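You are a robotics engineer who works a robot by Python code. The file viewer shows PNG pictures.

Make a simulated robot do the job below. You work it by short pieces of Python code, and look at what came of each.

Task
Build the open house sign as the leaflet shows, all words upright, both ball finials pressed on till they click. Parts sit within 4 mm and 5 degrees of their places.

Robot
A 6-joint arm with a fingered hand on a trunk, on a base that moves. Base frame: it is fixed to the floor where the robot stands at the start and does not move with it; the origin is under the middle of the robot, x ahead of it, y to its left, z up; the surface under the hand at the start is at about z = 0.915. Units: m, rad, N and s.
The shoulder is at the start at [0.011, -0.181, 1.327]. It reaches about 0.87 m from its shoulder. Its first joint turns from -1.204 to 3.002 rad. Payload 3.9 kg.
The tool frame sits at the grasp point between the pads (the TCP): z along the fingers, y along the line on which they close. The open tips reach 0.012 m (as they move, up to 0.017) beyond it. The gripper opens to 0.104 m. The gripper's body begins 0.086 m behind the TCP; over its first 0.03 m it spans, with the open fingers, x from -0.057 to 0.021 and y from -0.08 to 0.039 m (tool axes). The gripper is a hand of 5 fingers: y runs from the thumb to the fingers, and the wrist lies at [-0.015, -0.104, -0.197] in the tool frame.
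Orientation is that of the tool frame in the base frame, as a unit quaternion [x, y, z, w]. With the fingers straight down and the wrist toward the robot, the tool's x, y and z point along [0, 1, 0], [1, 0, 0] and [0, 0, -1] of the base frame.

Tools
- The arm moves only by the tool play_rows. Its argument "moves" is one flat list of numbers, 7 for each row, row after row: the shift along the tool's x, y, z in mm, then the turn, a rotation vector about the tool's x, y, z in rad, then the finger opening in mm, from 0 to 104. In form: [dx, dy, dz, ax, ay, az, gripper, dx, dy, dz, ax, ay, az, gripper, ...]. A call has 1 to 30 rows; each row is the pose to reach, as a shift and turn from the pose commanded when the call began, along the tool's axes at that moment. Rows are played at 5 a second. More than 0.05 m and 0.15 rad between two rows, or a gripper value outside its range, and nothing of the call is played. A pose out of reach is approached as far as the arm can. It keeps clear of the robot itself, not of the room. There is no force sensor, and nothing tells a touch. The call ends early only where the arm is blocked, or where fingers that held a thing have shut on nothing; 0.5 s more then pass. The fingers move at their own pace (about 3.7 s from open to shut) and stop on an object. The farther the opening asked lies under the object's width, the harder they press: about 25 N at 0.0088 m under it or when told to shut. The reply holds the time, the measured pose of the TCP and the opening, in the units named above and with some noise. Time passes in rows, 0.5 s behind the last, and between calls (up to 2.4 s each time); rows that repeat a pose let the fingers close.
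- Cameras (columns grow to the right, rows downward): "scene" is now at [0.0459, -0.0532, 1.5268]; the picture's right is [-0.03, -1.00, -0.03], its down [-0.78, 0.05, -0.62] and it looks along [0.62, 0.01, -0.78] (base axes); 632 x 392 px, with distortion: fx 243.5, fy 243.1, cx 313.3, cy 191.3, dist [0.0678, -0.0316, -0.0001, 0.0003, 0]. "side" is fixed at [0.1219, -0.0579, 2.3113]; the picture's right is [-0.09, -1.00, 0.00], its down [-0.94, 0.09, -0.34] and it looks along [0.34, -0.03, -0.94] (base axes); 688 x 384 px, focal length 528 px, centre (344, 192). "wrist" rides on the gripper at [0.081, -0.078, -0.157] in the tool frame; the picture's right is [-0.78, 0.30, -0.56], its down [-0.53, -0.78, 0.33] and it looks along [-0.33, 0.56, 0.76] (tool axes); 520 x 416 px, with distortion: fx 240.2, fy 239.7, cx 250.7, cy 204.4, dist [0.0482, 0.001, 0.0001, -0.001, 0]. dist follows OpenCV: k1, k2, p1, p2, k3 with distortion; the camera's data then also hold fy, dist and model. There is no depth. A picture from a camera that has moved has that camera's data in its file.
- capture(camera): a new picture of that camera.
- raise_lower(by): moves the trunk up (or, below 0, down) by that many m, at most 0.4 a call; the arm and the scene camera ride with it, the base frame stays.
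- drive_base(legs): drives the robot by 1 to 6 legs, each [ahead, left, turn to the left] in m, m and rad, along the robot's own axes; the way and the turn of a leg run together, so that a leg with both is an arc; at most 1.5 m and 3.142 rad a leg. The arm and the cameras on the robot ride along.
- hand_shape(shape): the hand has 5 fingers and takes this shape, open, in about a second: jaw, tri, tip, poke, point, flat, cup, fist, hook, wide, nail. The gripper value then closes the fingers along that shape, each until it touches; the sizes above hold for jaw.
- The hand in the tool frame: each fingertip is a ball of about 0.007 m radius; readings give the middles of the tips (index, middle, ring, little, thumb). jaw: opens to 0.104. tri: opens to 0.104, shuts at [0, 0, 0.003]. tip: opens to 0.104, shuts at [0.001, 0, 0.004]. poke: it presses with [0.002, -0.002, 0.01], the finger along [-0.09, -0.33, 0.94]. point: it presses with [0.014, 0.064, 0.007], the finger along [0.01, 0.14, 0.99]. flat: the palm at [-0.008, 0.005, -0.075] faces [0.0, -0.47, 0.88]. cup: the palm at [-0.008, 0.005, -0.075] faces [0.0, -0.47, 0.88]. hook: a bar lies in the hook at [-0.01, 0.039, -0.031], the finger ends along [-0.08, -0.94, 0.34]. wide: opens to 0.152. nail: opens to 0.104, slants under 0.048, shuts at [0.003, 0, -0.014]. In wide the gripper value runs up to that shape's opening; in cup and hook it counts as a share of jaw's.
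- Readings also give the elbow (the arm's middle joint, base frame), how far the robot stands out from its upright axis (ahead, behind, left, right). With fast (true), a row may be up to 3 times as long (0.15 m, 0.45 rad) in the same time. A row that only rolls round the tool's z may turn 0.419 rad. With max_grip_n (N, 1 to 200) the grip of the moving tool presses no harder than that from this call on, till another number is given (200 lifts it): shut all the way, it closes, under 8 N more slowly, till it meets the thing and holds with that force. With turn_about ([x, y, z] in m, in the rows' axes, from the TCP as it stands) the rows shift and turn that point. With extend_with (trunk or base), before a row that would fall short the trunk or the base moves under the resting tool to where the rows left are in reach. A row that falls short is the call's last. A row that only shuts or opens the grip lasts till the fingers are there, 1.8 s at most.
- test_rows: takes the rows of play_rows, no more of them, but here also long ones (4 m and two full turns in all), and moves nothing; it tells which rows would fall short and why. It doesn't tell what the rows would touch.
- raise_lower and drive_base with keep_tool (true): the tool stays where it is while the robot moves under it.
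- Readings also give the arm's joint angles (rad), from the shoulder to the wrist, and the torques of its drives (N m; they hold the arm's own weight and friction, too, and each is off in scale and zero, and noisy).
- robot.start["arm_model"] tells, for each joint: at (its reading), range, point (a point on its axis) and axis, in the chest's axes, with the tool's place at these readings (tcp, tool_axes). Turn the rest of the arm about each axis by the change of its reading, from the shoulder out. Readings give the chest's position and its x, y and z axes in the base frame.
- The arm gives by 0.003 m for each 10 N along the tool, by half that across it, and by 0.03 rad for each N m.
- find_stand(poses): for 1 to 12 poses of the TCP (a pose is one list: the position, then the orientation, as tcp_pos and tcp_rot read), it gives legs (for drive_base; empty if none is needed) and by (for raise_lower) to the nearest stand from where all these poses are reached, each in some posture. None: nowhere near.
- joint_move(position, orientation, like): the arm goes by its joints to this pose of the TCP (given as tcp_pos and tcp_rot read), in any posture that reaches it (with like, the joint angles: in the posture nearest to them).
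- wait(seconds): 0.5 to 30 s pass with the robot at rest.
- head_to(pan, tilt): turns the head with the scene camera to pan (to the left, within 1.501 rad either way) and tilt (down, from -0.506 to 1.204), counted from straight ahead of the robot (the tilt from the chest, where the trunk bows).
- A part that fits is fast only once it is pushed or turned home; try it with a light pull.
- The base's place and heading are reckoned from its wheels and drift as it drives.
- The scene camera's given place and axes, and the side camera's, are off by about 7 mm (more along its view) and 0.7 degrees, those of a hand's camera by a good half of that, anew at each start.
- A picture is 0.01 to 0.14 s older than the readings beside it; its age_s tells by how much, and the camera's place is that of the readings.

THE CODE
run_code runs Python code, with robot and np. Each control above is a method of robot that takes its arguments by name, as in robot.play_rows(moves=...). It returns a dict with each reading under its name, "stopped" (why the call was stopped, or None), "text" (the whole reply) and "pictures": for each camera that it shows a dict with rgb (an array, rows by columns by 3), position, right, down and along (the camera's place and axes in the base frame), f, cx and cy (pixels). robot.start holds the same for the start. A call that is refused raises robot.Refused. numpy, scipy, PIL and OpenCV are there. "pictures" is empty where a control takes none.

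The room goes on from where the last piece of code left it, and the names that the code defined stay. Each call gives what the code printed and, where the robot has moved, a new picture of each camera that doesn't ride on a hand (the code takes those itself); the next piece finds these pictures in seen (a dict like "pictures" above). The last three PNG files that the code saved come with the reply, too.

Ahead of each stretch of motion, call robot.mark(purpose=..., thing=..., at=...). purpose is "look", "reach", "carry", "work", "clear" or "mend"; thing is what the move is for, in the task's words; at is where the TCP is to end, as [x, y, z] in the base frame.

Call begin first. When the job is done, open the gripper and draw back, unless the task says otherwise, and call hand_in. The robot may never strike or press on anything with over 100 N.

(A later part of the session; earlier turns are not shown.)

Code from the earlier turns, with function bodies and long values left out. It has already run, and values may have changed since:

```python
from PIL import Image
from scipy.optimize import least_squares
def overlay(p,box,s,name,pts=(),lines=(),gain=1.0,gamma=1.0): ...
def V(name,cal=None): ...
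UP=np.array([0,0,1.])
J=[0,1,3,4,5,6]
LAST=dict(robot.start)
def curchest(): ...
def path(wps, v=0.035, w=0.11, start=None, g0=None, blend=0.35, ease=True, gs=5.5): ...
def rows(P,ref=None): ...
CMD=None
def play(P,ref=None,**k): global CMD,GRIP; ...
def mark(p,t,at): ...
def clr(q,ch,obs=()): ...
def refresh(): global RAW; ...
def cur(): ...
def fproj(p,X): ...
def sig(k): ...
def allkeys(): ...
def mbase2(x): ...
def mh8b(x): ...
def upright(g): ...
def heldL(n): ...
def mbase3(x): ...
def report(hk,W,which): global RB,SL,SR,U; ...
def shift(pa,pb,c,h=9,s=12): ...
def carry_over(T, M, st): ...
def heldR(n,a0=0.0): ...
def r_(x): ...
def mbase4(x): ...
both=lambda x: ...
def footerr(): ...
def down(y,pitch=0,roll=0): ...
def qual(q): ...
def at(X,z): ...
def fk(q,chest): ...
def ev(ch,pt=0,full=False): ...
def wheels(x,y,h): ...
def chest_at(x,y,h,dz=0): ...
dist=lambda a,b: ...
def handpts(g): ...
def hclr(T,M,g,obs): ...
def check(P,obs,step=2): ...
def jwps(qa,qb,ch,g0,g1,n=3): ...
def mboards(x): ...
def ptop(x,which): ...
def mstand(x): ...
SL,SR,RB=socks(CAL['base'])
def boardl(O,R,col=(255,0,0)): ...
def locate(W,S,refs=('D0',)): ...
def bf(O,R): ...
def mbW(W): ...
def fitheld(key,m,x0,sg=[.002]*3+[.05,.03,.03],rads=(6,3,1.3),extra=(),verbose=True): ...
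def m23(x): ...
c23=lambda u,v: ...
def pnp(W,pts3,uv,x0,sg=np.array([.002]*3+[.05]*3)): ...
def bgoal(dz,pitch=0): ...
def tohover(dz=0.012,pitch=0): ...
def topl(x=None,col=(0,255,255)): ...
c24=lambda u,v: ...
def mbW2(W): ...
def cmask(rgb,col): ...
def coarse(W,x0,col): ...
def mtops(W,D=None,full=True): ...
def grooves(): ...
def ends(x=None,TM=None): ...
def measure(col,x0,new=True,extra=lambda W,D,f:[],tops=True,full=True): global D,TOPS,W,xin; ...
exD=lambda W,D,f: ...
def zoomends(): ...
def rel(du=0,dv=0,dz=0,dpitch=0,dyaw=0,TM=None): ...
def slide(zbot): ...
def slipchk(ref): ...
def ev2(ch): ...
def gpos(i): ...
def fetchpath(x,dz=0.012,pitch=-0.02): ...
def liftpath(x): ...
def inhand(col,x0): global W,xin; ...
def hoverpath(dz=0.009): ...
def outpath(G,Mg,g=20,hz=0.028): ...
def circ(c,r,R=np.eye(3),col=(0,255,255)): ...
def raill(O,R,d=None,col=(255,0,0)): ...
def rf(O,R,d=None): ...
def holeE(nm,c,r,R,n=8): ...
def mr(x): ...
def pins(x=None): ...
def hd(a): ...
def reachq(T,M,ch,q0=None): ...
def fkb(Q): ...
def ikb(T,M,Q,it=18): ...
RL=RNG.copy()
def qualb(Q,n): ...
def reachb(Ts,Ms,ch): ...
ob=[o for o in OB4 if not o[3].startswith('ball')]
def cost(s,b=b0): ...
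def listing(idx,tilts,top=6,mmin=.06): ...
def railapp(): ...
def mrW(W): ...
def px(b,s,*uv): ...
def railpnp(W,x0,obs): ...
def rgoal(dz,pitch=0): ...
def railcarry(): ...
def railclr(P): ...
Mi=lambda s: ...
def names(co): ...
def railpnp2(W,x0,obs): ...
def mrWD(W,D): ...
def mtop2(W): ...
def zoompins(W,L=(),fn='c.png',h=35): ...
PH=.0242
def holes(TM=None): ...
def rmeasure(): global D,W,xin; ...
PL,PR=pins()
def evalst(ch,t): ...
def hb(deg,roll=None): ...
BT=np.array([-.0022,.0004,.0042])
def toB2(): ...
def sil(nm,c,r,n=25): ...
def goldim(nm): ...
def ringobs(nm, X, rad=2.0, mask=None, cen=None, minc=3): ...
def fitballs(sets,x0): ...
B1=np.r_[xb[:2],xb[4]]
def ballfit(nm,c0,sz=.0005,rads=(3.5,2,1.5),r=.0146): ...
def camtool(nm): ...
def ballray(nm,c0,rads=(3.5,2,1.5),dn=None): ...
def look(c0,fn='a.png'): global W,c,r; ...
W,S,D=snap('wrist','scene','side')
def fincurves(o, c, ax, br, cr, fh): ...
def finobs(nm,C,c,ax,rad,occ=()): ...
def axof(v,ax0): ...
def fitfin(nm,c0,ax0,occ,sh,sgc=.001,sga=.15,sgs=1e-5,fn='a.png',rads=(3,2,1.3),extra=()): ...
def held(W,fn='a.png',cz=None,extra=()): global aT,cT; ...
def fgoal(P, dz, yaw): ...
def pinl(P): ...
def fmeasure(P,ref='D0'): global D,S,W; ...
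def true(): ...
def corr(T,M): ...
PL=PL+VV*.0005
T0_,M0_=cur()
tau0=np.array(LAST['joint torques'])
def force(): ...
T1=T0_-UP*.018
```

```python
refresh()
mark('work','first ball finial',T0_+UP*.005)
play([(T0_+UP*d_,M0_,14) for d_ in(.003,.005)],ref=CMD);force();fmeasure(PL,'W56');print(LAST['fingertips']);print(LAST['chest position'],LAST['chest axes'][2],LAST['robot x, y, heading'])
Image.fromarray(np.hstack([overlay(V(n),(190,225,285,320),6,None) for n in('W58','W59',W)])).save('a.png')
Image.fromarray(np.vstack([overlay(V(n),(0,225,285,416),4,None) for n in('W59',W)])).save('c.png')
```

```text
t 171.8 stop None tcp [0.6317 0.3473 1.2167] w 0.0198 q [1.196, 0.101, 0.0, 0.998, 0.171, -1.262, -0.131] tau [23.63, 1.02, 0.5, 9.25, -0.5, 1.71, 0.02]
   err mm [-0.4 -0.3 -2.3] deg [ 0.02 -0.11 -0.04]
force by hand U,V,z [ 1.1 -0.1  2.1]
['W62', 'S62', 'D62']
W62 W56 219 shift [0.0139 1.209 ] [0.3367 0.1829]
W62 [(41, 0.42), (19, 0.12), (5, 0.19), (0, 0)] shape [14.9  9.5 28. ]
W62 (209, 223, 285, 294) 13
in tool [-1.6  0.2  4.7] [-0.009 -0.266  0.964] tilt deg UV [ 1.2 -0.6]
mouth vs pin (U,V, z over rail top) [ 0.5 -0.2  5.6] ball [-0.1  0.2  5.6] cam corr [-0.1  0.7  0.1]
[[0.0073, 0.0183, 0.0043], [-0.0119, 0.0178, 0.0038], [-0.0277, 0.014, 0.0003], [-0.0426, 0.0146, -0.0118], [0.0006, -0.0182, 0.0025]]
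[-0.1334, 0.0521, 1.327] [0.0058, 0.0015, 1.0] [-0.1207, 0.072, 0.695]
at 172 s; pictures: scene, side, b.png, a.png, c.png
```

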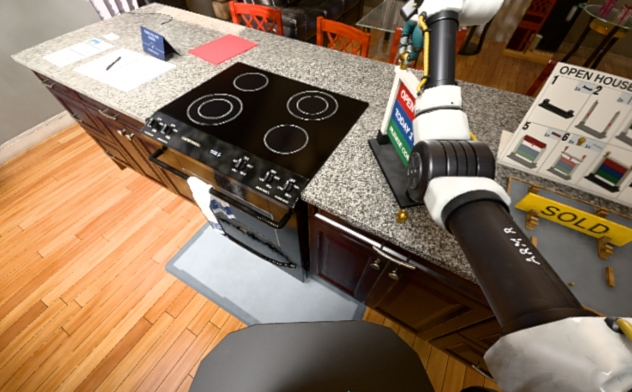

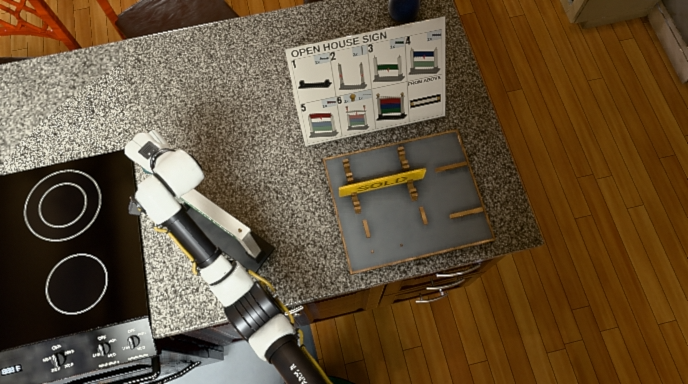

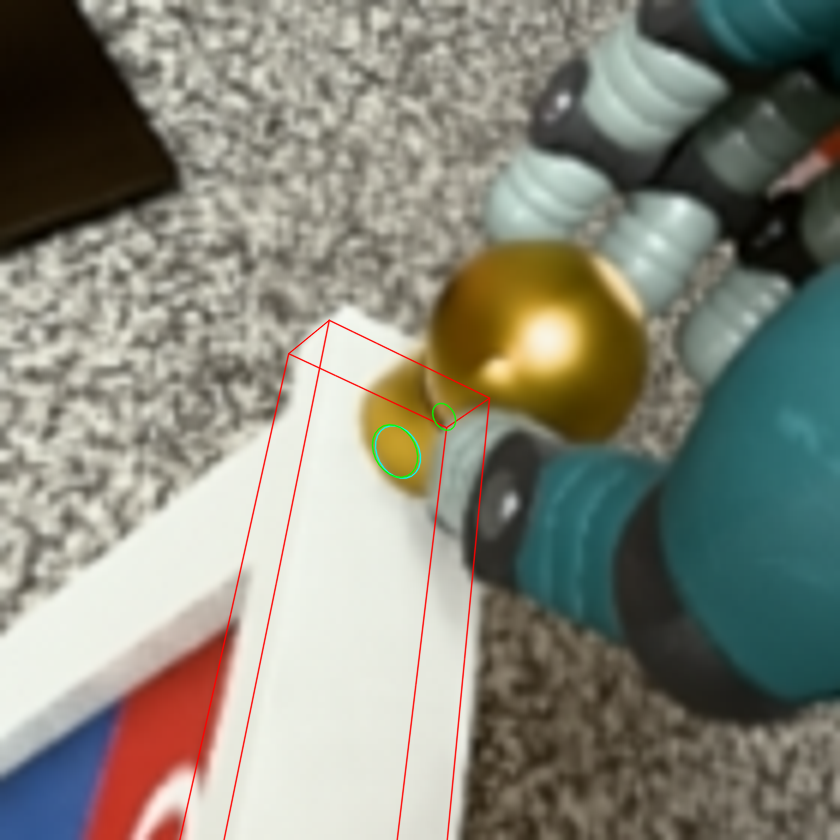

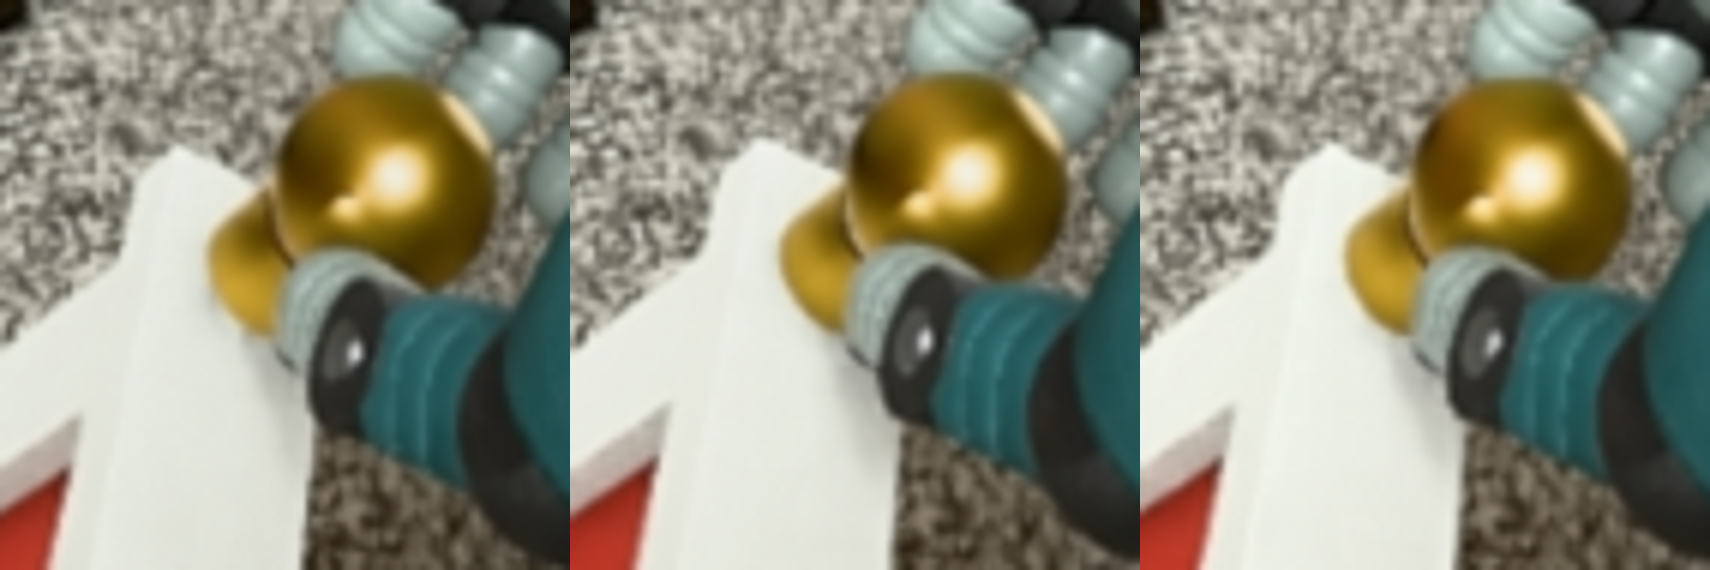

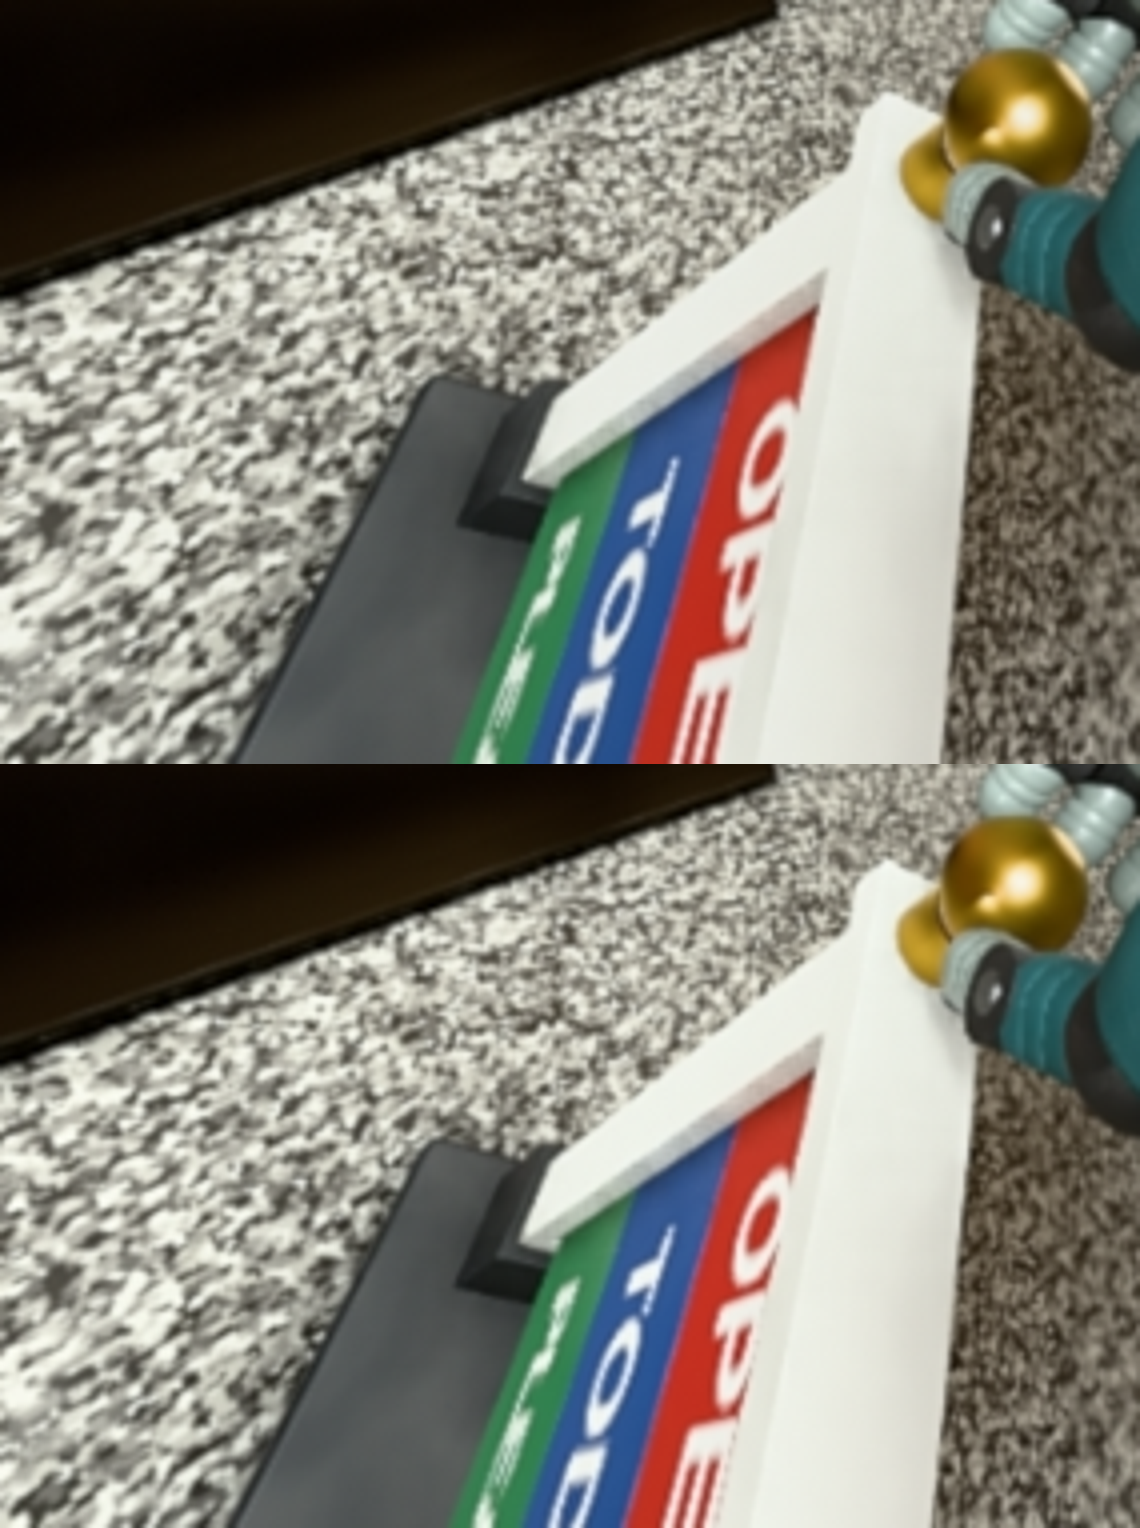

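```python
refresh();mark('work','first ball finial',T0_-UP*.0035)
play([(T0_+UP*d_,M0_,14) for d_ in(.002,-.001,-.004,-.007)],ref=CMD);force();fmeasure(PL,'W56')
ch=curchest()
for roll in(-.15,-.2):
  for yw in(-50,-40,-30,-20,-10,0,10):
    M=hb(yw,roll);G=B1-M@BT;o=[]
    for dz in(0,.04):
        q,n=reachq(G+UP*dz,M,ch);o+=[np.round(q,2) if n<1e-3 else 'X',hclr(G+UP*dz,M,46,ob)[0],clr(q,ch,ob)[0]]
    print(roll,yw,*o)
for yw in(20,35,50,60,70,80):
    o=[]
    for dz in(-.015,.035):
        q,n=reachq(*fgoal(PR,dz,yw),ch);o+=[np.round(q,2) if n<1e-3 else 'X']
    print(yw,*o)
```

```text
t 173.1 stop None tcp [0.631  0.3466 1.2112] w 0.0204 q [1.182, 0.101, 0.0, 1.0, 0.173, -1.244, -0.133] tau [17.98, 0.35, 0.95, 5.15, -0.36, 0.44, -0.17]
   err mm [-1.1 -1.   4.2] deg [ 0.27 -0.39 -0.  ]
force by hand U,V,z [ 1.6 -0.4 -6.7]
['W63', 'S63', 'D63']
W63 W56 220 shift [0.0389 1.6684] [0.4437 0.2491]
W63 [(40, 0.4), (18, 0.12), (5, 0.11), (0, 0)] shape [14.9  9.5 28. ]
W63 (210, 223, 285, 294) 13
in tool [-2.2  1.2  5.1] [ 0.    -0.286  0.958] tilt deg UV [ 0.5 -0. ]
mouth vs pin (U,V, z over rail top) [ 0.6 -0.3 -0. ] ball [ 0.3 -0.3 -0. ] cam corr [0.  1.1 0. ]
-0.15 -50 [ 0.29 -0.28  0.    1.55 -1.09 -1.76  1.38] 0.027 0.054 [ 0.34 -0.29  0.    1.62 -1.13 -1.82  1.28] 0.031 0.054
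-0.15 -40 [ 0.22 -0.29  0.    1.65 -1.08 -1.64  1.23] 0.022 0.055 [ 0.27 -0.31  0.    1.72 -1.11 -1.7   1.13] 0.026 0.055
-0.15 -30 [ 0.16 -0.3   0.    1.74 -1.03 -1.52  1.07] 0.018 0.056 [ 0.22 -0.32  0.    1.81 -1.05 -1.6   0.97] 0.022 0.056
-0.15 -20 [ 0.11 -0.29  0.    1.82 -0.95 -1.43  0.9 ] 0.015 0.057 [ 0.17 -0.32  0.    1.9  -0.97 -1.51  0.8 ] 0.019 0.057
-0.15 -10 [ 0.06 -0.27  0.    1.91 -0.83 -1.35  0.73] 0.015 0.056 [ 0.12 -0.3   0.    1.98 -0.85 -1.45  0.64] 0.018 0.056
-0.15 0 [ 0.02 -0.23  0.    1.98 -0.69 -1.31  0.56] 0.016 0.055 [ 0.09 -0.26  0.    2.06 -0.7  -1.42  0.48] 0.02 0.055
-0.15 10 [-0.01 -0.17  0.    2.05 -0.51 -1.29  0.41] 0.015 0.052 [ 0.06 -0.19  0.    2.13 -0.52 -1.42  0.34] 0.018 0.052
-0.2 -50 [ 0.28 -0.29  0.    1.53 -1.15 -1.74  1.4 ] 0.027 0.057 [ 0.33 -0.3   0.    1.6  -1.18 -1.79  1.3 ] 0.032 0.057
-0.2 -40 [ 0.21 -0.31  0.    1.63 -1.14 -1.6   1.25] 0.022 0.059 [ 0.26 -0.33  0.    1.7  -1.17 -1.66  1.15] 0.028 0.059
-0.2 -30 [ 0.14 -0.31  0.    1.72 -1.09 -1.48  1.1 ] 0.019 0.061 [ 0.2  -0.34  0.    1.8  -1.11 -1.54  0.99] 0.024 0.061
-0.2 -20 [ 0.08 -0.31  0.    1.81 -1.01 -1.37  0.93] 0.017 0.061 [ 0.14 -0.34  0.    1.89 -1.03 -1.44  0.83] 0.021 0.061
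-0.2 -10 [ 0.03 -0.29  0.    1.9  -0.89 -1.29  0.76] 0.016 0.061 [ 0.09 -0.32  0.    1.98 -0.9  -1.38  0.65] 0.021 0.061
-0.2 0 [-0.01 -0.25  0.    1.98 -0.73 -1.23  0.58] 0.017 0.06 [ 0.06 -0.28  0.    2.06 -0.74 -1.34  0.48] 0.022 0.06
-0.2 10 [-0.04 -0.19  0.    2.05 -0.55 -1.22  0.42] 0.016 0.057 [ 0.03 -0.21  0.    2.13 -0.55 -1.34  0.34] 0.021 0.057
20 [ 0.6   0.15  0.    2.19 -0.15 -1.88  0.21] [ 0.76  0.14  0.    2.16 -0.16 -2.01  0.17]
35 [ 0.52  0.43  0.    2.26  0.33 -1.8   0.31] [ 0.69  0.41  0.    2.24  0.35 -1.95  0.29]
50 [ 0.43  0.77  0.    2.25  0.78 -1.53  0.35] [ 0.61  0.74  0.    2.23  0.83 -1.69  0.35]
60 [ 0.4   0.93  0.    2.2   1.03 -1.35  0.25] [ 0.58  0.9   0.    2.18  1.08 -1.52  0.25]
70 [ 0.42  1.01  0.    2.13  1.26 -1.28  0.06] [ 0.59  0.97  0.    2.1   1.29 -1.44  0.08]
80 [ 0.48  1.01  0.    2.02  1.44 -1.32 -0.17] [ 0.64  0.97  0.    2.    1.46 -1.47 -0.12]
at 173 s; pictures: scene, side, a.png, b.png, c.png
```

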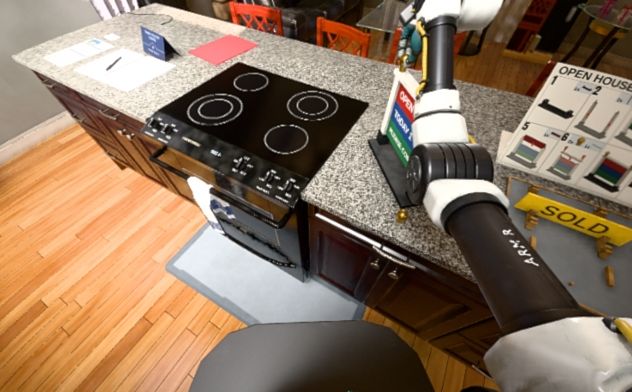

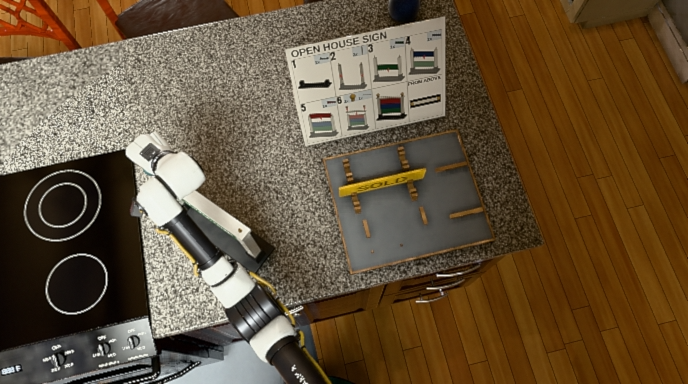

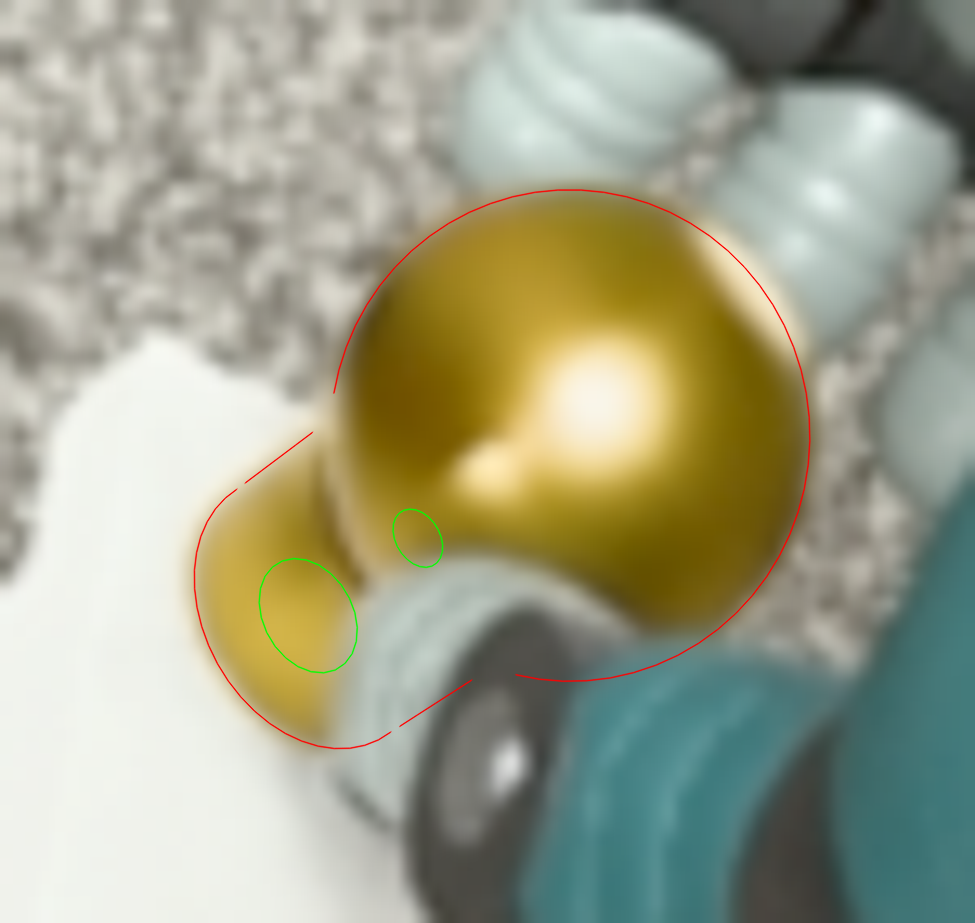

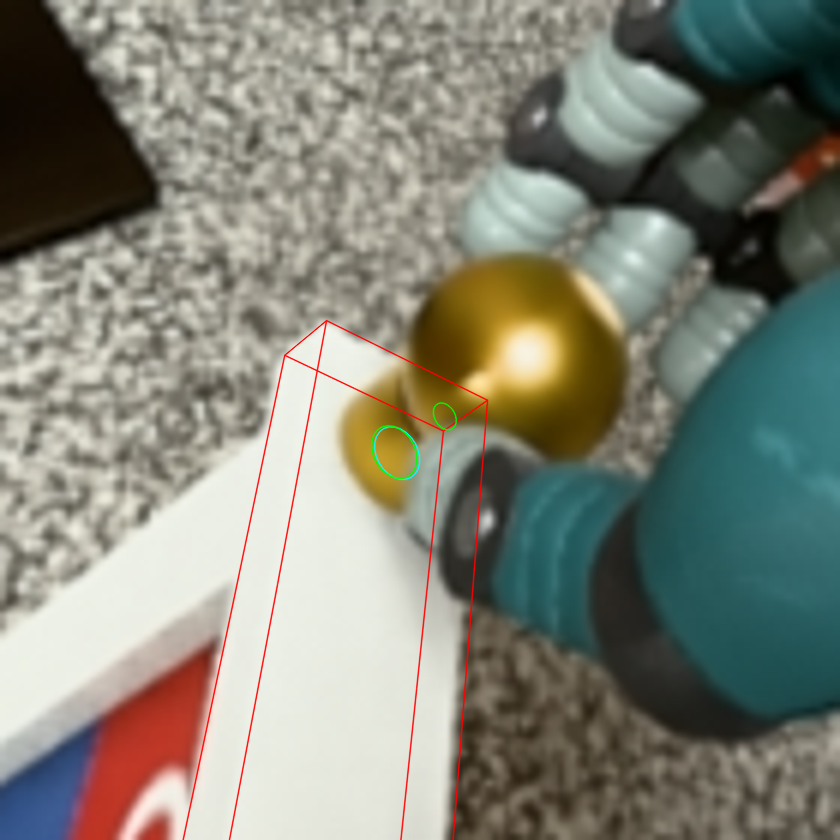

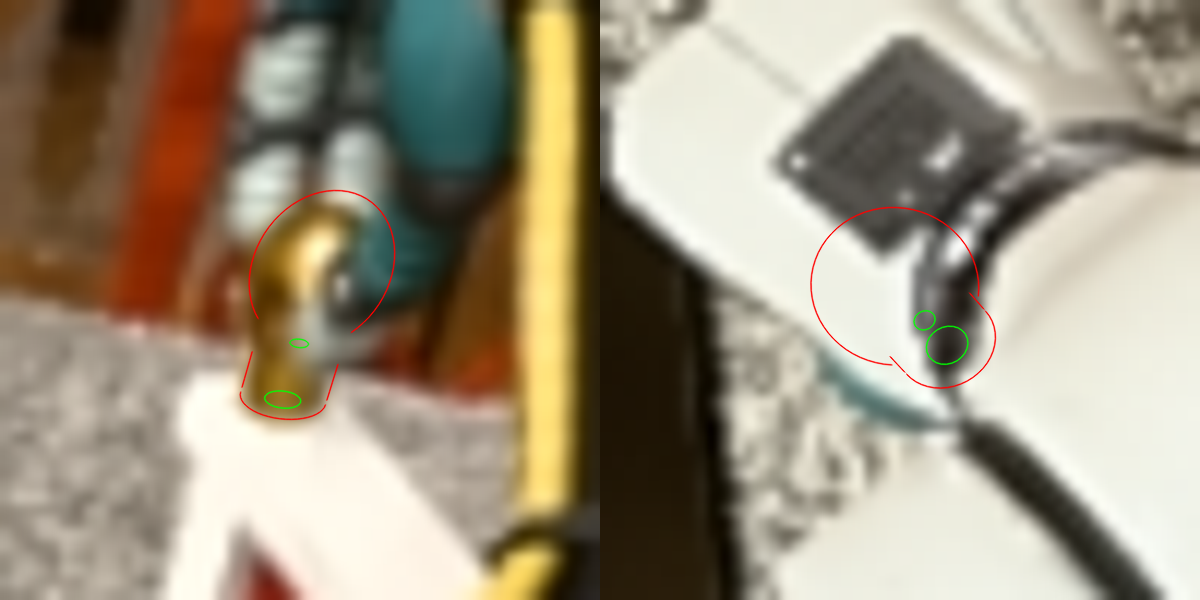

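```python
OB6=ob+[(PL,1.223,.016,'finL')]
_oc=np.array([o[0][:2] for o in OB6]);_ot=np.array([o[1] for o in OB6]);_or=np.array([o[2] for o in OB6])
def dists(Q,ch,g=46,extra=None,ball=True):
    t,m,P,A=fkb(Q);Wd=lambda X:X@ch[1].T+ch[0];t=Wd(t);m=ch[1]@m;P=Wd(P);A=A@ch[1].T
    hx,hr=handpts(g)
    if extra is not None: hx=np.r_[hx,extra[0]];hr=np.r_[hr,extra[1]]
    fe=P[:,3]+A[:,3]*((P[:,4]-P[:,3])*A[:,3]).sum(1,keepdims=True)
    X=np.concatenate([t[:,None]+np.einsum('nij,kj->nki',m,hx),np.stack([P[:,2],P[:,3],fe,P[:,4],P[:,5]]+[P[:,3]+(fe-P[:,3])*s for s in(.25,.5,.75)],1)],1);r=np.r_[hr,.06,.045,.048,.05,.04,.032,.032,.032]
    d=np.hypot(np.maximum(0,np.linalg.norm(X[:,:,None,:2]-_oc,axis=3)-_or*0),np.maximum(0,X[:,:,None,2]-_ot+_or*.5))-_or-r[:,None]
    d=d.min(2)
    if ball: d=np.minimum(d,np.linalg.norm(X-B1,axis=2)-.015-r)
    return t,m,d
def jplan(q0,q1,ch,want=.045,wt=0,**k):
    s=np.linspace(0,1,30)[:,None];Bz=np.c_[(1-s)**4,4*s*(1-s)**3,6*s*s*(1-s)**2,4*s**3*(1-s),s**4]
    def Qof(x):
        C=np.array([q0+(q1-q0)*a for a in(0,.25,.5,.75,1)]);C[1:4][:,J]+=x.reshape(3,6);return Bz@C
    d0=dists(np.array([q0,q1]),ch,**k)[2].min(1);w=np.minimum(want,np.minimum(d0[0]+s*.15,d0[1]+(1-s)*.15))
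    def res(x):
        Q=Qof(x);t,m,d=dists(Q,ch,**k)
        return np.r_[np.diff(t,axis=0).ravel(),.12*np.diff(m,axis=0).ravel(),.05*np.diff(Q,axis=0).ravel(),3*np.maximum(0,w-d).ravel(),np.maximum(0,RL[:,0]+.06-Q)[:,J].ravel(),np.maximum(0,Q-RL[:,1]+.06)[:,J].ravel()]
    x=least_squares(res,np.zeros(18) if wt is 0 else wt).x;Q=Qof(x);t,m,d=dists(Q,ch,**k);print('len',np.linalg.norm(np.diff(t,axis=0),axis=1).sum(),'clear',np.round(d.min(1)*1000).astype(int));return t,m
refresh();T,M=cur();ch=curchest();Mg=hb(0);G=B1-Mg@BT
q0,_=reachq(T+UP*.035,M,ch);q1,_=reachq(G+UP*.04,Mg,ch)
t,m=jplan(q0,q1,ch)
def toB1(g0=None): return path([(t[0],m[0],46,.016)]+[(t[i],m[i],46) for i in range(2,30,3)]+[(G+UP*.025,Mg,46,.008)],v=.034,w=.09,g0=g0)
P=toB1(42);check(P+[(G,Mg,42)],OB6,1)
```

```text
code147:21: SyntaxWarning: "is" with 'int' literal. Did you mean "=="?
  x=least_squares(res,np.zeros(18) if wt is 0 else wt).x;Q=Qof(x);t,m,d=dists(Q,ch,**k);print('len',np.linalg.norm(np.diff(t,axis=0),axis=1).sum(),'clear',np.round(d.min(1)*1000).astype(int));return t,m
len 0.5070927380586864 clear [13 21 23 27 34 43 55 52 50 49 45 45 45 47 48 49 49 48 48 47 45 44 44 44 44 44 44 40 32 22]
0 [0.631 0.347 1.215] [ 1.18  0.1   0.    1.01  0.17 -1.25 -0.13]  (0.04, 'palm-finL') (0.002, 'finL', 0)
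1 [0.631 0.347 1.226] [ 1.21  0.1   0.    1.    0.17 -1.26 -0.13]  (0.05, 'palm-finL') (0.006, 'finL', 0)
2 [0.627 0.345 1.241] [ 1.22  0.1   0.    1.02  0.16 -1.3  -0.12]  (0.065, 'palm-finL') (0.012, 'finL', 16)
3 [0.61  0.339 1.25 ] [ 1.18  0.09  0.    1.15  0.14 -1.38 -0.09]  (0.08, 'palm-finL') (0.026, 'finL', 0)
4 [0.58  0.331 1.251] [ 1.1   0.06  0.    1.33  0.1  -1.48 -0.05]  (0.092, 'fore0-postR') (0.027, 'finL', 8)
5 [0.549 0.323 1.245] [ 1.01  0.02  0.    1.5   0.04 -1.56 -0.02]  (0.106, 'fore0-postR') (0.037, 'finL', 8)
6 [0.52  0.317 1.234] [ 0.93 -0.02  0.    1.64 -0.01 -1.62  0.01]  (0.098, 'palm-sign') (0.054, 'sign', 8)
7 [0.492 0.31  1.218] [ 0.86 -0.06  0.    1.75 -0.06 -1.66  0.02]  (0.089, 'palm-sign') (0.047, 'sign', 8)
8 [0.466 0.303 1.201] [ 0.77 -0.11  0.    1.86 -0.11 -1.69  0.04]  (0.077, 'palm-postR') (0.043, 'sign', 12)
9 [0.442 0.294 1.182] [ 0.69 -0.15  0.    1.95 -0.14 -1.71  0.04]  (0.063, 'palm-postR') (0.041, 'sign', 12)
10 [0.418 0.283 1.161] [ 0.6  -0.19  0.    2.04 -0.18 -1.72  0.05]  (0.052, 'palm-postR') (0.045, 'sign', 13)
11 [0.397 0.271 1.14 ] [ 0.52 -0.23  0.    2.12 -0.2  -1.72  0.05]  (0.048, 'palm-postR') (0.047, 'sign', 14)
12 [0.378 0.256 1.119] [ 0.43 -0.25  0.    2.19 -0.22 -1.71  0.06]  (0.051, 'palm-postR') (0.047, 'postR', 15)
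13 [0.36  0.238 1.097] [ 0.33 -0.27  0.    2.26 -0.25 -1.69  0.08]  (0.06, 'palm-postR') (0.046, 'postR', 14)
14 [0.348 0.218 1.074] [ 0.24 -0.29  0.    2.3  -0.28 -1.66  0.12]  (0.069, 'palm-postR') (0.042, 'postR', 14)
15 [0.343 0.2   1.053] [ 0.16 -0.29  0.    2.31 -0.33 -1.61  0.16]  (0.075, 'palm-sign') (0.042, 'postR', 14)
16 [0.344 0.185 1.036] [ 0.11 -0.29  0.    2.3  -0.39 -1.56  0.22]  (0.077, 'palm-sign') (0.042, 'sign', 14)
17 [0.35  0.173 1.021] [ 0.08 -0.29  0.    2.26 -0.47 -1.51  0.27]  (0.076, 'palm-sign') (0.042, 'sign', 14)
18 [0.359 0.165 1.009] [ 0.06 -0.29  0.    2.2  -0.55 -1.45  0.33]  (0.072, 'palm-sign') (0.038, 'sign', 10)
19 [0.369 0.158 0.998] [ 0.06 -0.29  0.    2.14 -0.64 -1.39  0.4 ]  (0.066, 'palm-sign') (0.031, 'sign', 6)
20 [0.377 0.154 0.988] [ 0.05 -0.28  0.    2.08 -0.71 -1.35  0.46]  (0.061, 'palm-sign') (0.025, 'postR', 2)
21 [0.38  0.152 0.979] [ 0.04 -0.28  0.    2.05 -0.74 -1.32  0.5 ]  (0.06, 'palm-sign') (0.022, 'postR', 2)
22 [0.38  0.152 0.974] [ 0.03 -0.27  0.    2.04 -0.74 -1.31  0.52]  (0.06, 'palm-sign') (0.021, 'sockR', 0)
23 [0.38  0.152 0.972] [ 0.03 -0.27  0.    2.03 -0.74 -1.3   0.52]  (0.06, 'palm-sign') (0.021, 'sockR', 0)
24 [0.38  0.152 0.947] [-0.01 -0.25  0.    1.98 -0.73 -1.23  0.58]  (0.06, 'palm-sign') (0.019, 'sockR', 1)
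25 rows: would fall short: row 13, 14, 15, 16, 17, 18, 19, 20, 21, 22, 23, 24, 25 (row 13: the arm would meet the robot's body; short by 0.024 m and 0.035 rad; another posture of the arm reaches the last pose; with extend_with the robot looks for a place from which the rows are in reach)
at 173 s; pictures: scene, side
```

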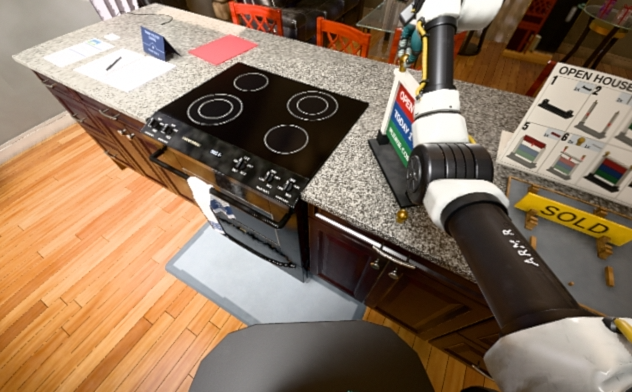

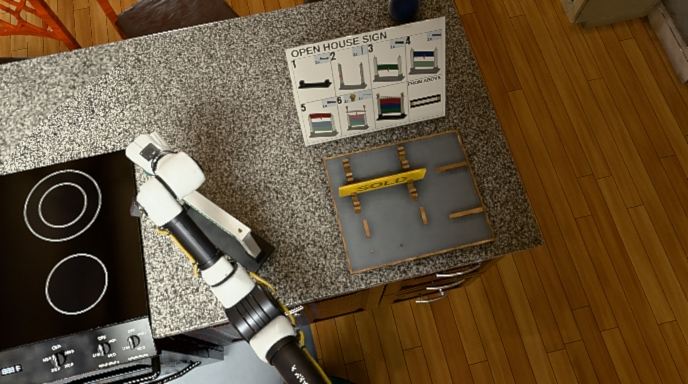

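```python
qc=np.array(LAST['joint angles'])
def okq(q):
    P=[(*fk(qc+(q-qc)*s,ch)[:2],46) for s in np.linspace(.05,1,20)];return 'every row' in robot.test_rows(moves=rows(P))['text']
for a in(-.1,.1,.3,.5,.7):
    print(a,[(b,okq(np.array([a,b,0,2.1,0,-1.5,0]))) for b in(.1,0,-.1,-.15,-.2,-.25)])
for pitch in(0,.12):
  for yw in(80,90,100,110,120,130):
    a=np.radians(yw);M=down([np.cos(a),np.sin(a),0],pitch,-.2);G=B1-M@BT;o=[]
    for dz in(0,.04):
        q,n=reachq(G+UP*dz,M,ch);o+=[np.round(q,2) if n<1e-3 else 'X',hclr(G+UP*dz,M,46,ob),clr(q,ch,ob)[0]]
    print(pitch,yw,*o)
for pitch in(-.12,):
  for yw in(80,90,100,110,120,130):
    a=np.radians(yw);M=down([np.cos(a),np.sin(a),0],pitch,-.2);G=B1-M@BT;o=[]
    for dz in(0,.04):
        q,n=reachq(G+UP*dz,M,ch);o+=[np.round(q,2) if n<1e-3 else 'X',hclr(G+UP*dz,M,46,ob),clr(q,ch,ob)[0]]
    print(pitch,yw,*o)
```

```text
-0.1 [(0.1, True), (0, False), (-0.1, False), (-0.15, False), (-0.2, False), (-0.25, False)]
0.1 [(0.1, True), (0, True), (-0.1, False), (-0.15, False), (-0.2, False), (-0.25, False)]
0.3 [(0.1, True), (0, True), (-0.1, True), (-0.15, True), (-0.2, False), (-0.25, False)]
0.5 [(0.1, True), (0, True), (-0.1, True), (-0.15, True), (-0.2, True), (-0.25, False)]
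0.7 [(0.1, True), (0, True), (-0.1, True), (-0.15, True), (-0.2, True), (-0.25, True)]
0 80 [-0.08  0.64  0.    2.09  0.99 -1.11 -0.4 ] (0.008, 'sockR', 12) 0.022 [-0.06  0.74  0.    2.17  1.03 -1.12 -0.29] (0.012, 'sign', 15) 0.022
0 90 [-0.02  0.69  0.    2.02  1.19 -1.17 -0.6 ] (0.014, 'postR', 15) 0.014 [ 0.    0.78  0.    2.09  1.24 -1.18 -0.49] (0.014, 'postR', 15) 0.014
0 100 [ 0.06  0.69  0.    1.93  1.33 -1.29 -0.79] (0.012, 'sign', 20) 0.007 [ 0.09  0.77  0.    2.01  1.38 -1.3  -0.69] (0.012, 'sign', 20) 0.007
0 110 [ 0.15  0.66  0.    1.84  1.41 -1.45 -0.96] (0.007, 'sign', 20) -0.001 [ 0.18  0.73  0.    1.91  1.47 -1.46 -0.86] (0.007, 'sign', 20) -0.001
0 120 [ 0.25  0.61  0.    1.73  1.44 -1.62 -1.11] (0.003, 'sign', 20) -0.008 [ 0.28  0.67  0.    1.81  1.51 -1.64 -1.02] (0.003, 'sign', 20) -0.008
0 130 [ 0.34  0.55  0.    1.63  1.44 -1.8  -1.25] (-0.005, 'sign', 21) -0.015 [ 0.37  0.61  0.    1.71  1.52 -1.82 -1.15] (-0.005, 'sign', 21) -0.015
0.12 80 [-0.04  0.69  0.    2.03  1.14 -1.12 -0.38] (0.003, 'sign', 15) 0.013 [-0.02  0.78  0.    2.1   1.18 -1.13 -0.27] (0.003, 'sign', 15) 0.013
0.12 90 [ 0.04  0.69  0.    1.94  1.3  -1.24 -0.58] (0.005, 'postR', 15) 0.005 [ 0.06  0.78  0.    2.02  1.35 -1.24 -0.48] (0.005, 'postR', 15) 0.005
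0.12 100 [ 0.13  0.67  0.    1.84  1.39 -1.39 -0.76] (0.001, 'sign', 20) -0.004 [ 0.16  0.74  0.    1.92  1.45 -1.39 -0.66] (0.001, 'sign', 20) -0.004
0.12 110 [ 0.23  0.62  0.    1.74  1.44 -1.56 -0.91] (-0.005, 'sign', 20) -0.012 [ 0.26  0.69  0.    1.82  1.5  -1.57 -0.82] (-0.005, 'sign', 20) -0.012
0.12 120 [ 0.33  0.57  0.    1.64  1.44 -1.74 -1.06] (-0.008, 'sign', 20) -0.02 [ 0.35  0.62  0.    1.71  1.51 -1.76 -0.96] (-0.008, 'sign', 20) -0.02
0.12 130 [ 0.42  0.51  0.    1.53  1.41 -1.91 -1.2 ] (-0.018, 'sign', 21) -0.026 [ 0.44  0.55  0.    1.61  1.49 -1.93 -1.09] (-0.018, 'sign', 21) -0.026
-0.12 80 [-0.11  0.58  0.    2.14  0.85 -1.1  -0.44] (0.011, 'sockR', 12) 0.031 [-0.09  0.68  0.    2.22  0.88 -1.13 -0.33] (0.02, 'postR', 12) 0.031
-0.12 90 [-0.07  0.66  0.    2.08  1.07 -1.12 -0.63] (0.017, 'sockR', 12) 0.024 [-0.05  0.76  0.    2.16  1.11 -1.13 -0.51] (0.025, 'postR', 15) 0.024
-0.12 100 [-0.01  0.7   0.    2.01  1.25 -1.2  -0.82] (0.024, 'sign', 20) 0.018 [ 0.02  0.79  0.    2.09  1.3  -1.2  -0.72] (0.024, 'sign', 20) 0.018
-0.12 110 [ 0.08  0.69  0.    1.92  1.38 -1.33 -1.01] (0.02, 'sign', 20) 0.011 [ 0.1   0.77  0.    1.99  1.43 -1.33 -0.91] (0.02, 'sign', 20) 0.011
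-0.12 120 [ 0.17  0.66  0.    1.82  1.45 -1.5  -1.17] (0.015, 'sign', 20) 0.003 [ 0.2   0.73  0.    1.9   1.51 -1.5  -1.08] (0.015, 'sign', 20) 0.003
-0.12 130 [ 0.26  0.61  0.    1.72  1.47 -1.68 -1.32] (0.009, 'sign', 21) -0.004 [ 0.29  0.67  0.    1.79  1.54 -1.69 -1.22] (0.009, 'sign', 21) -0.004
at 173 s; pictures: scene, side
```

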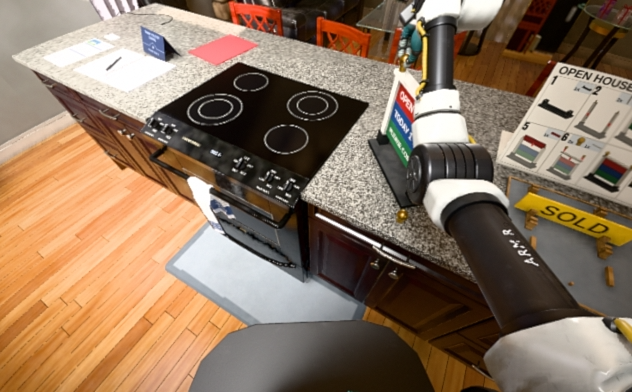

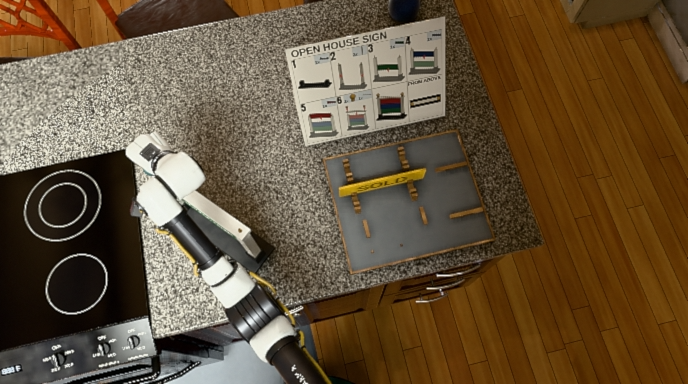

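```python
def jplan(q0,q1,ch,want=.045,x0=None,**k):
    s=np.linspace(0,1,30)[:,None];Bz=np.c_[(1-s)**4,4*s*(1-s)**3,6*s*s*(1-s)**2,4*s**3*(1-s),s**4]
    def Qof(x):
        C=np.array([q0+(q1-q0)*a for a in(0,.25,.5,.75,1)]);C[1:4][:,J]+=x.reshape(3,6);return Bz@C
    d0=dists(np.array([q0,q1]),ch,**k)[2].min(1);w=np.minimum(want,np.minimum(d0[0]+s*.15,d0[1]+(1-s)*.15))
    def res(x):
        Q=Qof(x);t,m,d=dists(Q,ch,**k)
        return np.r_[np.diff(t,axis=0).ravel(),.12*np.diff(m,axis=0).ravel(),.05*np.diff(Q,axis=0).ravel(),3*np.maximum(0,w-d).ravel(),np.maximum(0,RL[:,0]+.06-Q)[:,J].ravel(),np.maximum(0,Q-RL[:,1]+.1)[:,J].ravel(),np.maximum(0,.08-.5*Q[:,0]-Q[:,1]),np.maximum(0,Q[:,1]-1.25)]
    x=least_squares(res,np.zeros(18) if x0 is None else x0).x;Q=Qof(x);t,m,d=dists(Q,ch,**k);print('len',np.linalg.norm(np.diff(t,axis=0),axis=1).sum(),'clear',np.round(d.min(1)*1000).astype(int));return t,m
def hp(deg,pitch,roll): a=np.radians(deg);return down([np.cos(a),np.sin(a),0],pitch,roll)
for roll in(-.05,-.13,-.25):
    print(roll,[(yw,np.round(reachq(at(PR,1.245),hp(yw,-.15,roll),ch)[0][[1,5]],2)) for yw in(60,70,80,90,100)])
BT=np.array([-.0022,.0010,.0042]);Mg=hp(100,-.15,-.15);G=B1-Mg@BT;refresh();T,M=cur()
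q0,_=reachq(T+UP*.035,M,ch);q1,_=reachq(G+UP*.04,Mg,ch)
t,m=jplan(q0,q1,ch,x0=np.array([[0,0,0,0,0,0],[0,.3,.5,0,0,0],[-.2,.3,.5,0,0,0]],float).ravel())
P=toB1(42);check(P+[(G,Mg,42)],OB6,1)
```

```text
-0.05 [(60, array([ 0.46, -2.01])), (70, array([ 0.56, -2.01])), (80, array([ 0.63, -1.98])), (90, array([ 0.66, -1.96])), (100, array([ 0.67, -1.98]))]
-0.13 [(60, array([ 0.55, -1.98])), (70, array([ 0.66, -1.88])), (80, array([ 0.73, -1.82])), (90, array([ 0.76, -1.81])), (100, array([ 0.75, -1.86]))]
-0.25 [(60, array([ 0.71, -1.74])), (70, array([ 0.83, -1.6 ])), (80, array([ 0.9 , -1.54])), (90, array([ 0.9 , -1.57])), (100, array([ 0.86, -1.66]))]
len 0.4693184439635607 clear [13 22 24 28 33 40 47 45 45 45 48 49 48 50 51 50 47 46 45 44 45 45 46 46 46 44 42 38 29 25]
0 [0.631 0.347 1.215] [ 1.18  0.1   0.    1.01  0.17 -1.25 -0.13]  (0.041, 'palm-finL') (0.002, 'finL', 0)
1 [0.631 0.347 1.227] [ 1.21  0.1   0.    1.    0.17 -1.27 -0.13]  (0.051, 'palm-finL') (0.006, 'finL', 16)
2 [0.627 0.344 1.242] [ 1.22  0.1   0.    1.02  0.17 -1.3  -0.13]  (0.066, 'palm-finL') (0.013, 'finL', 16)
3 [0.607 0.336 1.251] [ 1.17  0.09  0.    1.17  0.17 -1.4  -0.15]  (0.082, 'palm-finL') (0.026, 'finL', 0)
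4 [0.578 0.324 1.25 ] [ 1.09  0.09  0.    1.37  0.17 -1.5  -0.19]  (0.087, 'fore0-postR') (0.029, 'finL', 8)
5 [0.548 0.314 1.241] [ 0.99  0.08  0.    1.55  0.2  -1.58 -0.23]  (0.095, 'fore0-postR') (0.039, 'finL', 8)
6 [0.519 0.304 1.226] [ 0.9   0.08  0.    1.7   0.23 -1.63 -0.28]  (0.09, 'palm-sign') (0.042, 'sign', 16)
7 [0.492 0.294 1.208] [ 0.8   0.08  0.    1.84  0.28 -1.67 -0.33]  (0.077, 'palm-sign') (0.043, 'sign', 16)
8 [0.469 0.284 1.188] [ 0.71  0.09  0.    1.95  0.33 -1.69 -0.37]  (0.058, 'palm-postR') (0.047, 'sign', 12)
9 [0.445 0.272 1.166] [ 0.61  0.11  0.    2.05  0.4  -1.69 -0.41]  (0.041, 'palm-postR') (0.048, 'sign', 12)
10 [0.424 0.259 1.143] [ 0.51  0.15  0.    2.14  0.47 -1.69 -0.45]  (0.029, 'palm-postR') (0.046, 'postR', 21)
11 [0.406 0.244 1.12 ] [ 0.42  0.2   0.    2.2   0.55 -1.67 -0.48]  (0.025, 'palm-postR') (0.042, 'postR', 21)
12 [0.39  0.228 1.095] [ 0.33  0.27  0.    2.25  0.64 -1.64 -0.5 ]  (0.028, 'palm-postR') (0.042, 'postR', 21)
13 [0.379 0.21  1.068] [ 0.24  0.37  0.    2.26  0.76 -1.58 -0.53]  (0.03, 'palm-postR') (0.044, 'postR', 20)
14 [0.373 0.191 1.04 ] [ 0.16  0.49  0.    2.24  0.89 -1.49 -0.56]  (0.029, 'palm-sign') (0.042, 'postR', 20)
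15 [0.374 0.172 1.015] [ 0.09  0.61  0.    2.2   1.03 -1.39 -0.61]  (0.024, 'palm-sign') (0.035, 'sign', 20)
16 [0.377 0.154 0.993] [ 0.04  0.71  0.    2.14  1.16 -1.29 -0.67]  (0.02, 'palm-sign') (0.029, 'sign', 20)
17 [0.379 0.148 0.979] [ 0.02  0.73  0.    2.1   1.2  -1.26 -0.72]  (0.019, 'palm-sign') (0.027, 'sign', 20)
18 [0.379 0.147 0.973] [ 0.02  0.72  0.    2.09  1.19 -1.26 -0.73]  (0.019, 'palm-sign') (0.027, 'sign', 20)
19 [0.379 0.147 0.971] [ 0.01  0.71  0.    2.09  1.19 -1.26 -0.74]  (0.019, 'palm-sign') (0.027, 'sign', 20)
20 [0.379 0.147 0.946] [-0.    0.66  0.    2.04  1.15 -1.25 -0.8 ]  (0.019, 'palm-sign') (0.024, 'sockR', 12)
21 rows: every row is in reach
at 173 s; pictures: scene, side
```

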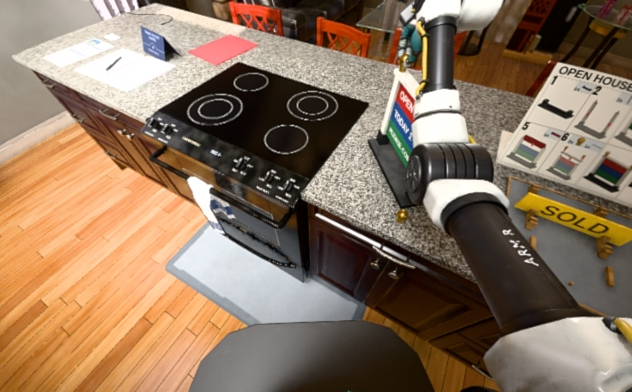

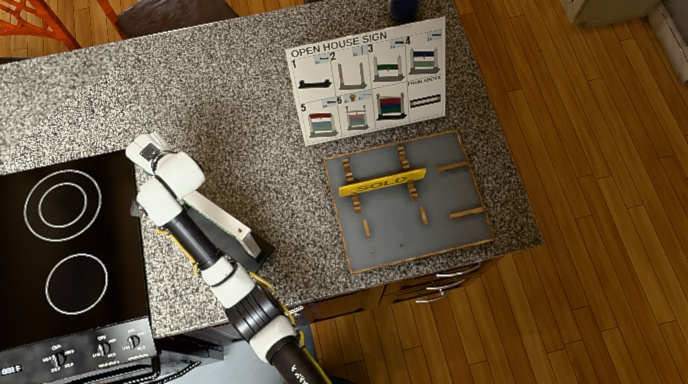

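```python
t,m=jplan(q0,q1,ch,want=.06,x0=np.array([[0,0,0,0,0,0],[0,.3,.5,0,0,0],[-.2,.3,.5,0,0,0]],float).ravel())
def toB1(g0=None): return path([(t[0],m[0],46,.016)]+[(t[i],m[i],46,.032 if i<24 else .02) for i in range(2,30,3)]+[(G+UP*.025,Mg,46,.007)],v=.034,w=.09,g0=g0)
f_=rf(*rgoal(0));SP=np.array([f_(a,b,c_) for a in np.linspace(-1,1,30) for b in(-1,1) for c_ in(0,1)]+[S_+RB@[a*.012,b*.012,z] for S_ in(SL,SR) for a in(-1,1) for b in(-1,1) for z in np.arange(0,.193,.012)]+[SR+RB@[a*.018,b*.018,z] for a in(-1,0,1) for b in(-1,0,1) for z in(-.04,-.02,0)]+[PR+UP*PH,PL+UP*.055])
def boxclr(P):
    o=[]
    for T,M,g in P:
        X=(SP-T)@M;d=[np.linalg.norm(np.maximum(0,np.maximum(np.array(lo)-X,X-np.array(hi))),axis=1).min() for lo,hi in(((-.058,-.08,-.129),(.024,.04,-.07)),((-.06,-.15,-.24),(.035,-.02,-.129)))];o.append(int(min(d)*1000))
    print('palm box clearance',o)
P=toB1(42);check(P+[(G,Mg,42)],OB6,3);boxclr(P+[(G,Mg,42)])
```

```text
len 0.48269058884555 clear [13 22 24 27 33 42 53 54 56 59 61 61 63 65 62 61 60 60 60 60 60 60 59 58 55 52 47 40 29 25]
0 [0.631 0.347 1.215] [ 1.18  0.1   0.    1.01  0.17 -1.25 -0.13]  (0.04, 'palm-finL') (0.002, 'finL', 0)
3 [0.61  0.34  1.251] [ 1.19  0.09  0.    1.14  0.16 -1.38 -0.15]  (0.08, 'palm-finL') (0.026, 'finL', 0)
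6 [0.526 0.318 1.233] [ 0.94  0.04  0.    1.64  0.18 -1.6  -0.26]  (0.098, 'palm-sign') (0.051, 'sign', 16)
9 [0.452 0.292 1.183] [ 0.67  0.03  0.    2.    0.29 -1.67 -0.4 ]  (0.061, 'palm-postR') (0.058, 'sign', 12)
12 [0.393 0.252 1.124] [ 0.4   0.13  0.    2.24  0.49 -1.67 -0.5 ]  (0.04, 'palm-postR') (0.056, 'postR', 21)
15 [0.366 0.206 1.058] [ 0.19  0.39  0.    2.29  0.78 -1.55 -0.55]  (0.042, 'palm-postR') (0.055, 'postR', 20)
18 [0.37  0.17  1.011] [ 0.08  0.62  0.    2.2   1.04 -1.37 -0.62]  (0.027, 'palm-sign') (0.038, 'sign', 20)
21 [0.379 0.147 0.978] [ 0.02  0.73  0.    2.1   1.19 -1.26 -0.72]  (0.019, 'palm-sign') (0.027, 'sign', 20)
24 [0.379 0.147 0.946] [-0.    0.66  0.    2.04  1.15 -1.25 -0.8 ]  (0.019, 'palm-sign') (0.024, 'sockR', 12)
25 rows: every row is in reach

palm box clearance [64, 75, 90, 104, 114, 110, 100, 86, 72, 53, 41, 29, 28, 34, 41, 44, 42, 39, 34, 29, 26, 25, 25, 25, 25]
at 173 s; pictures: scene, side
```

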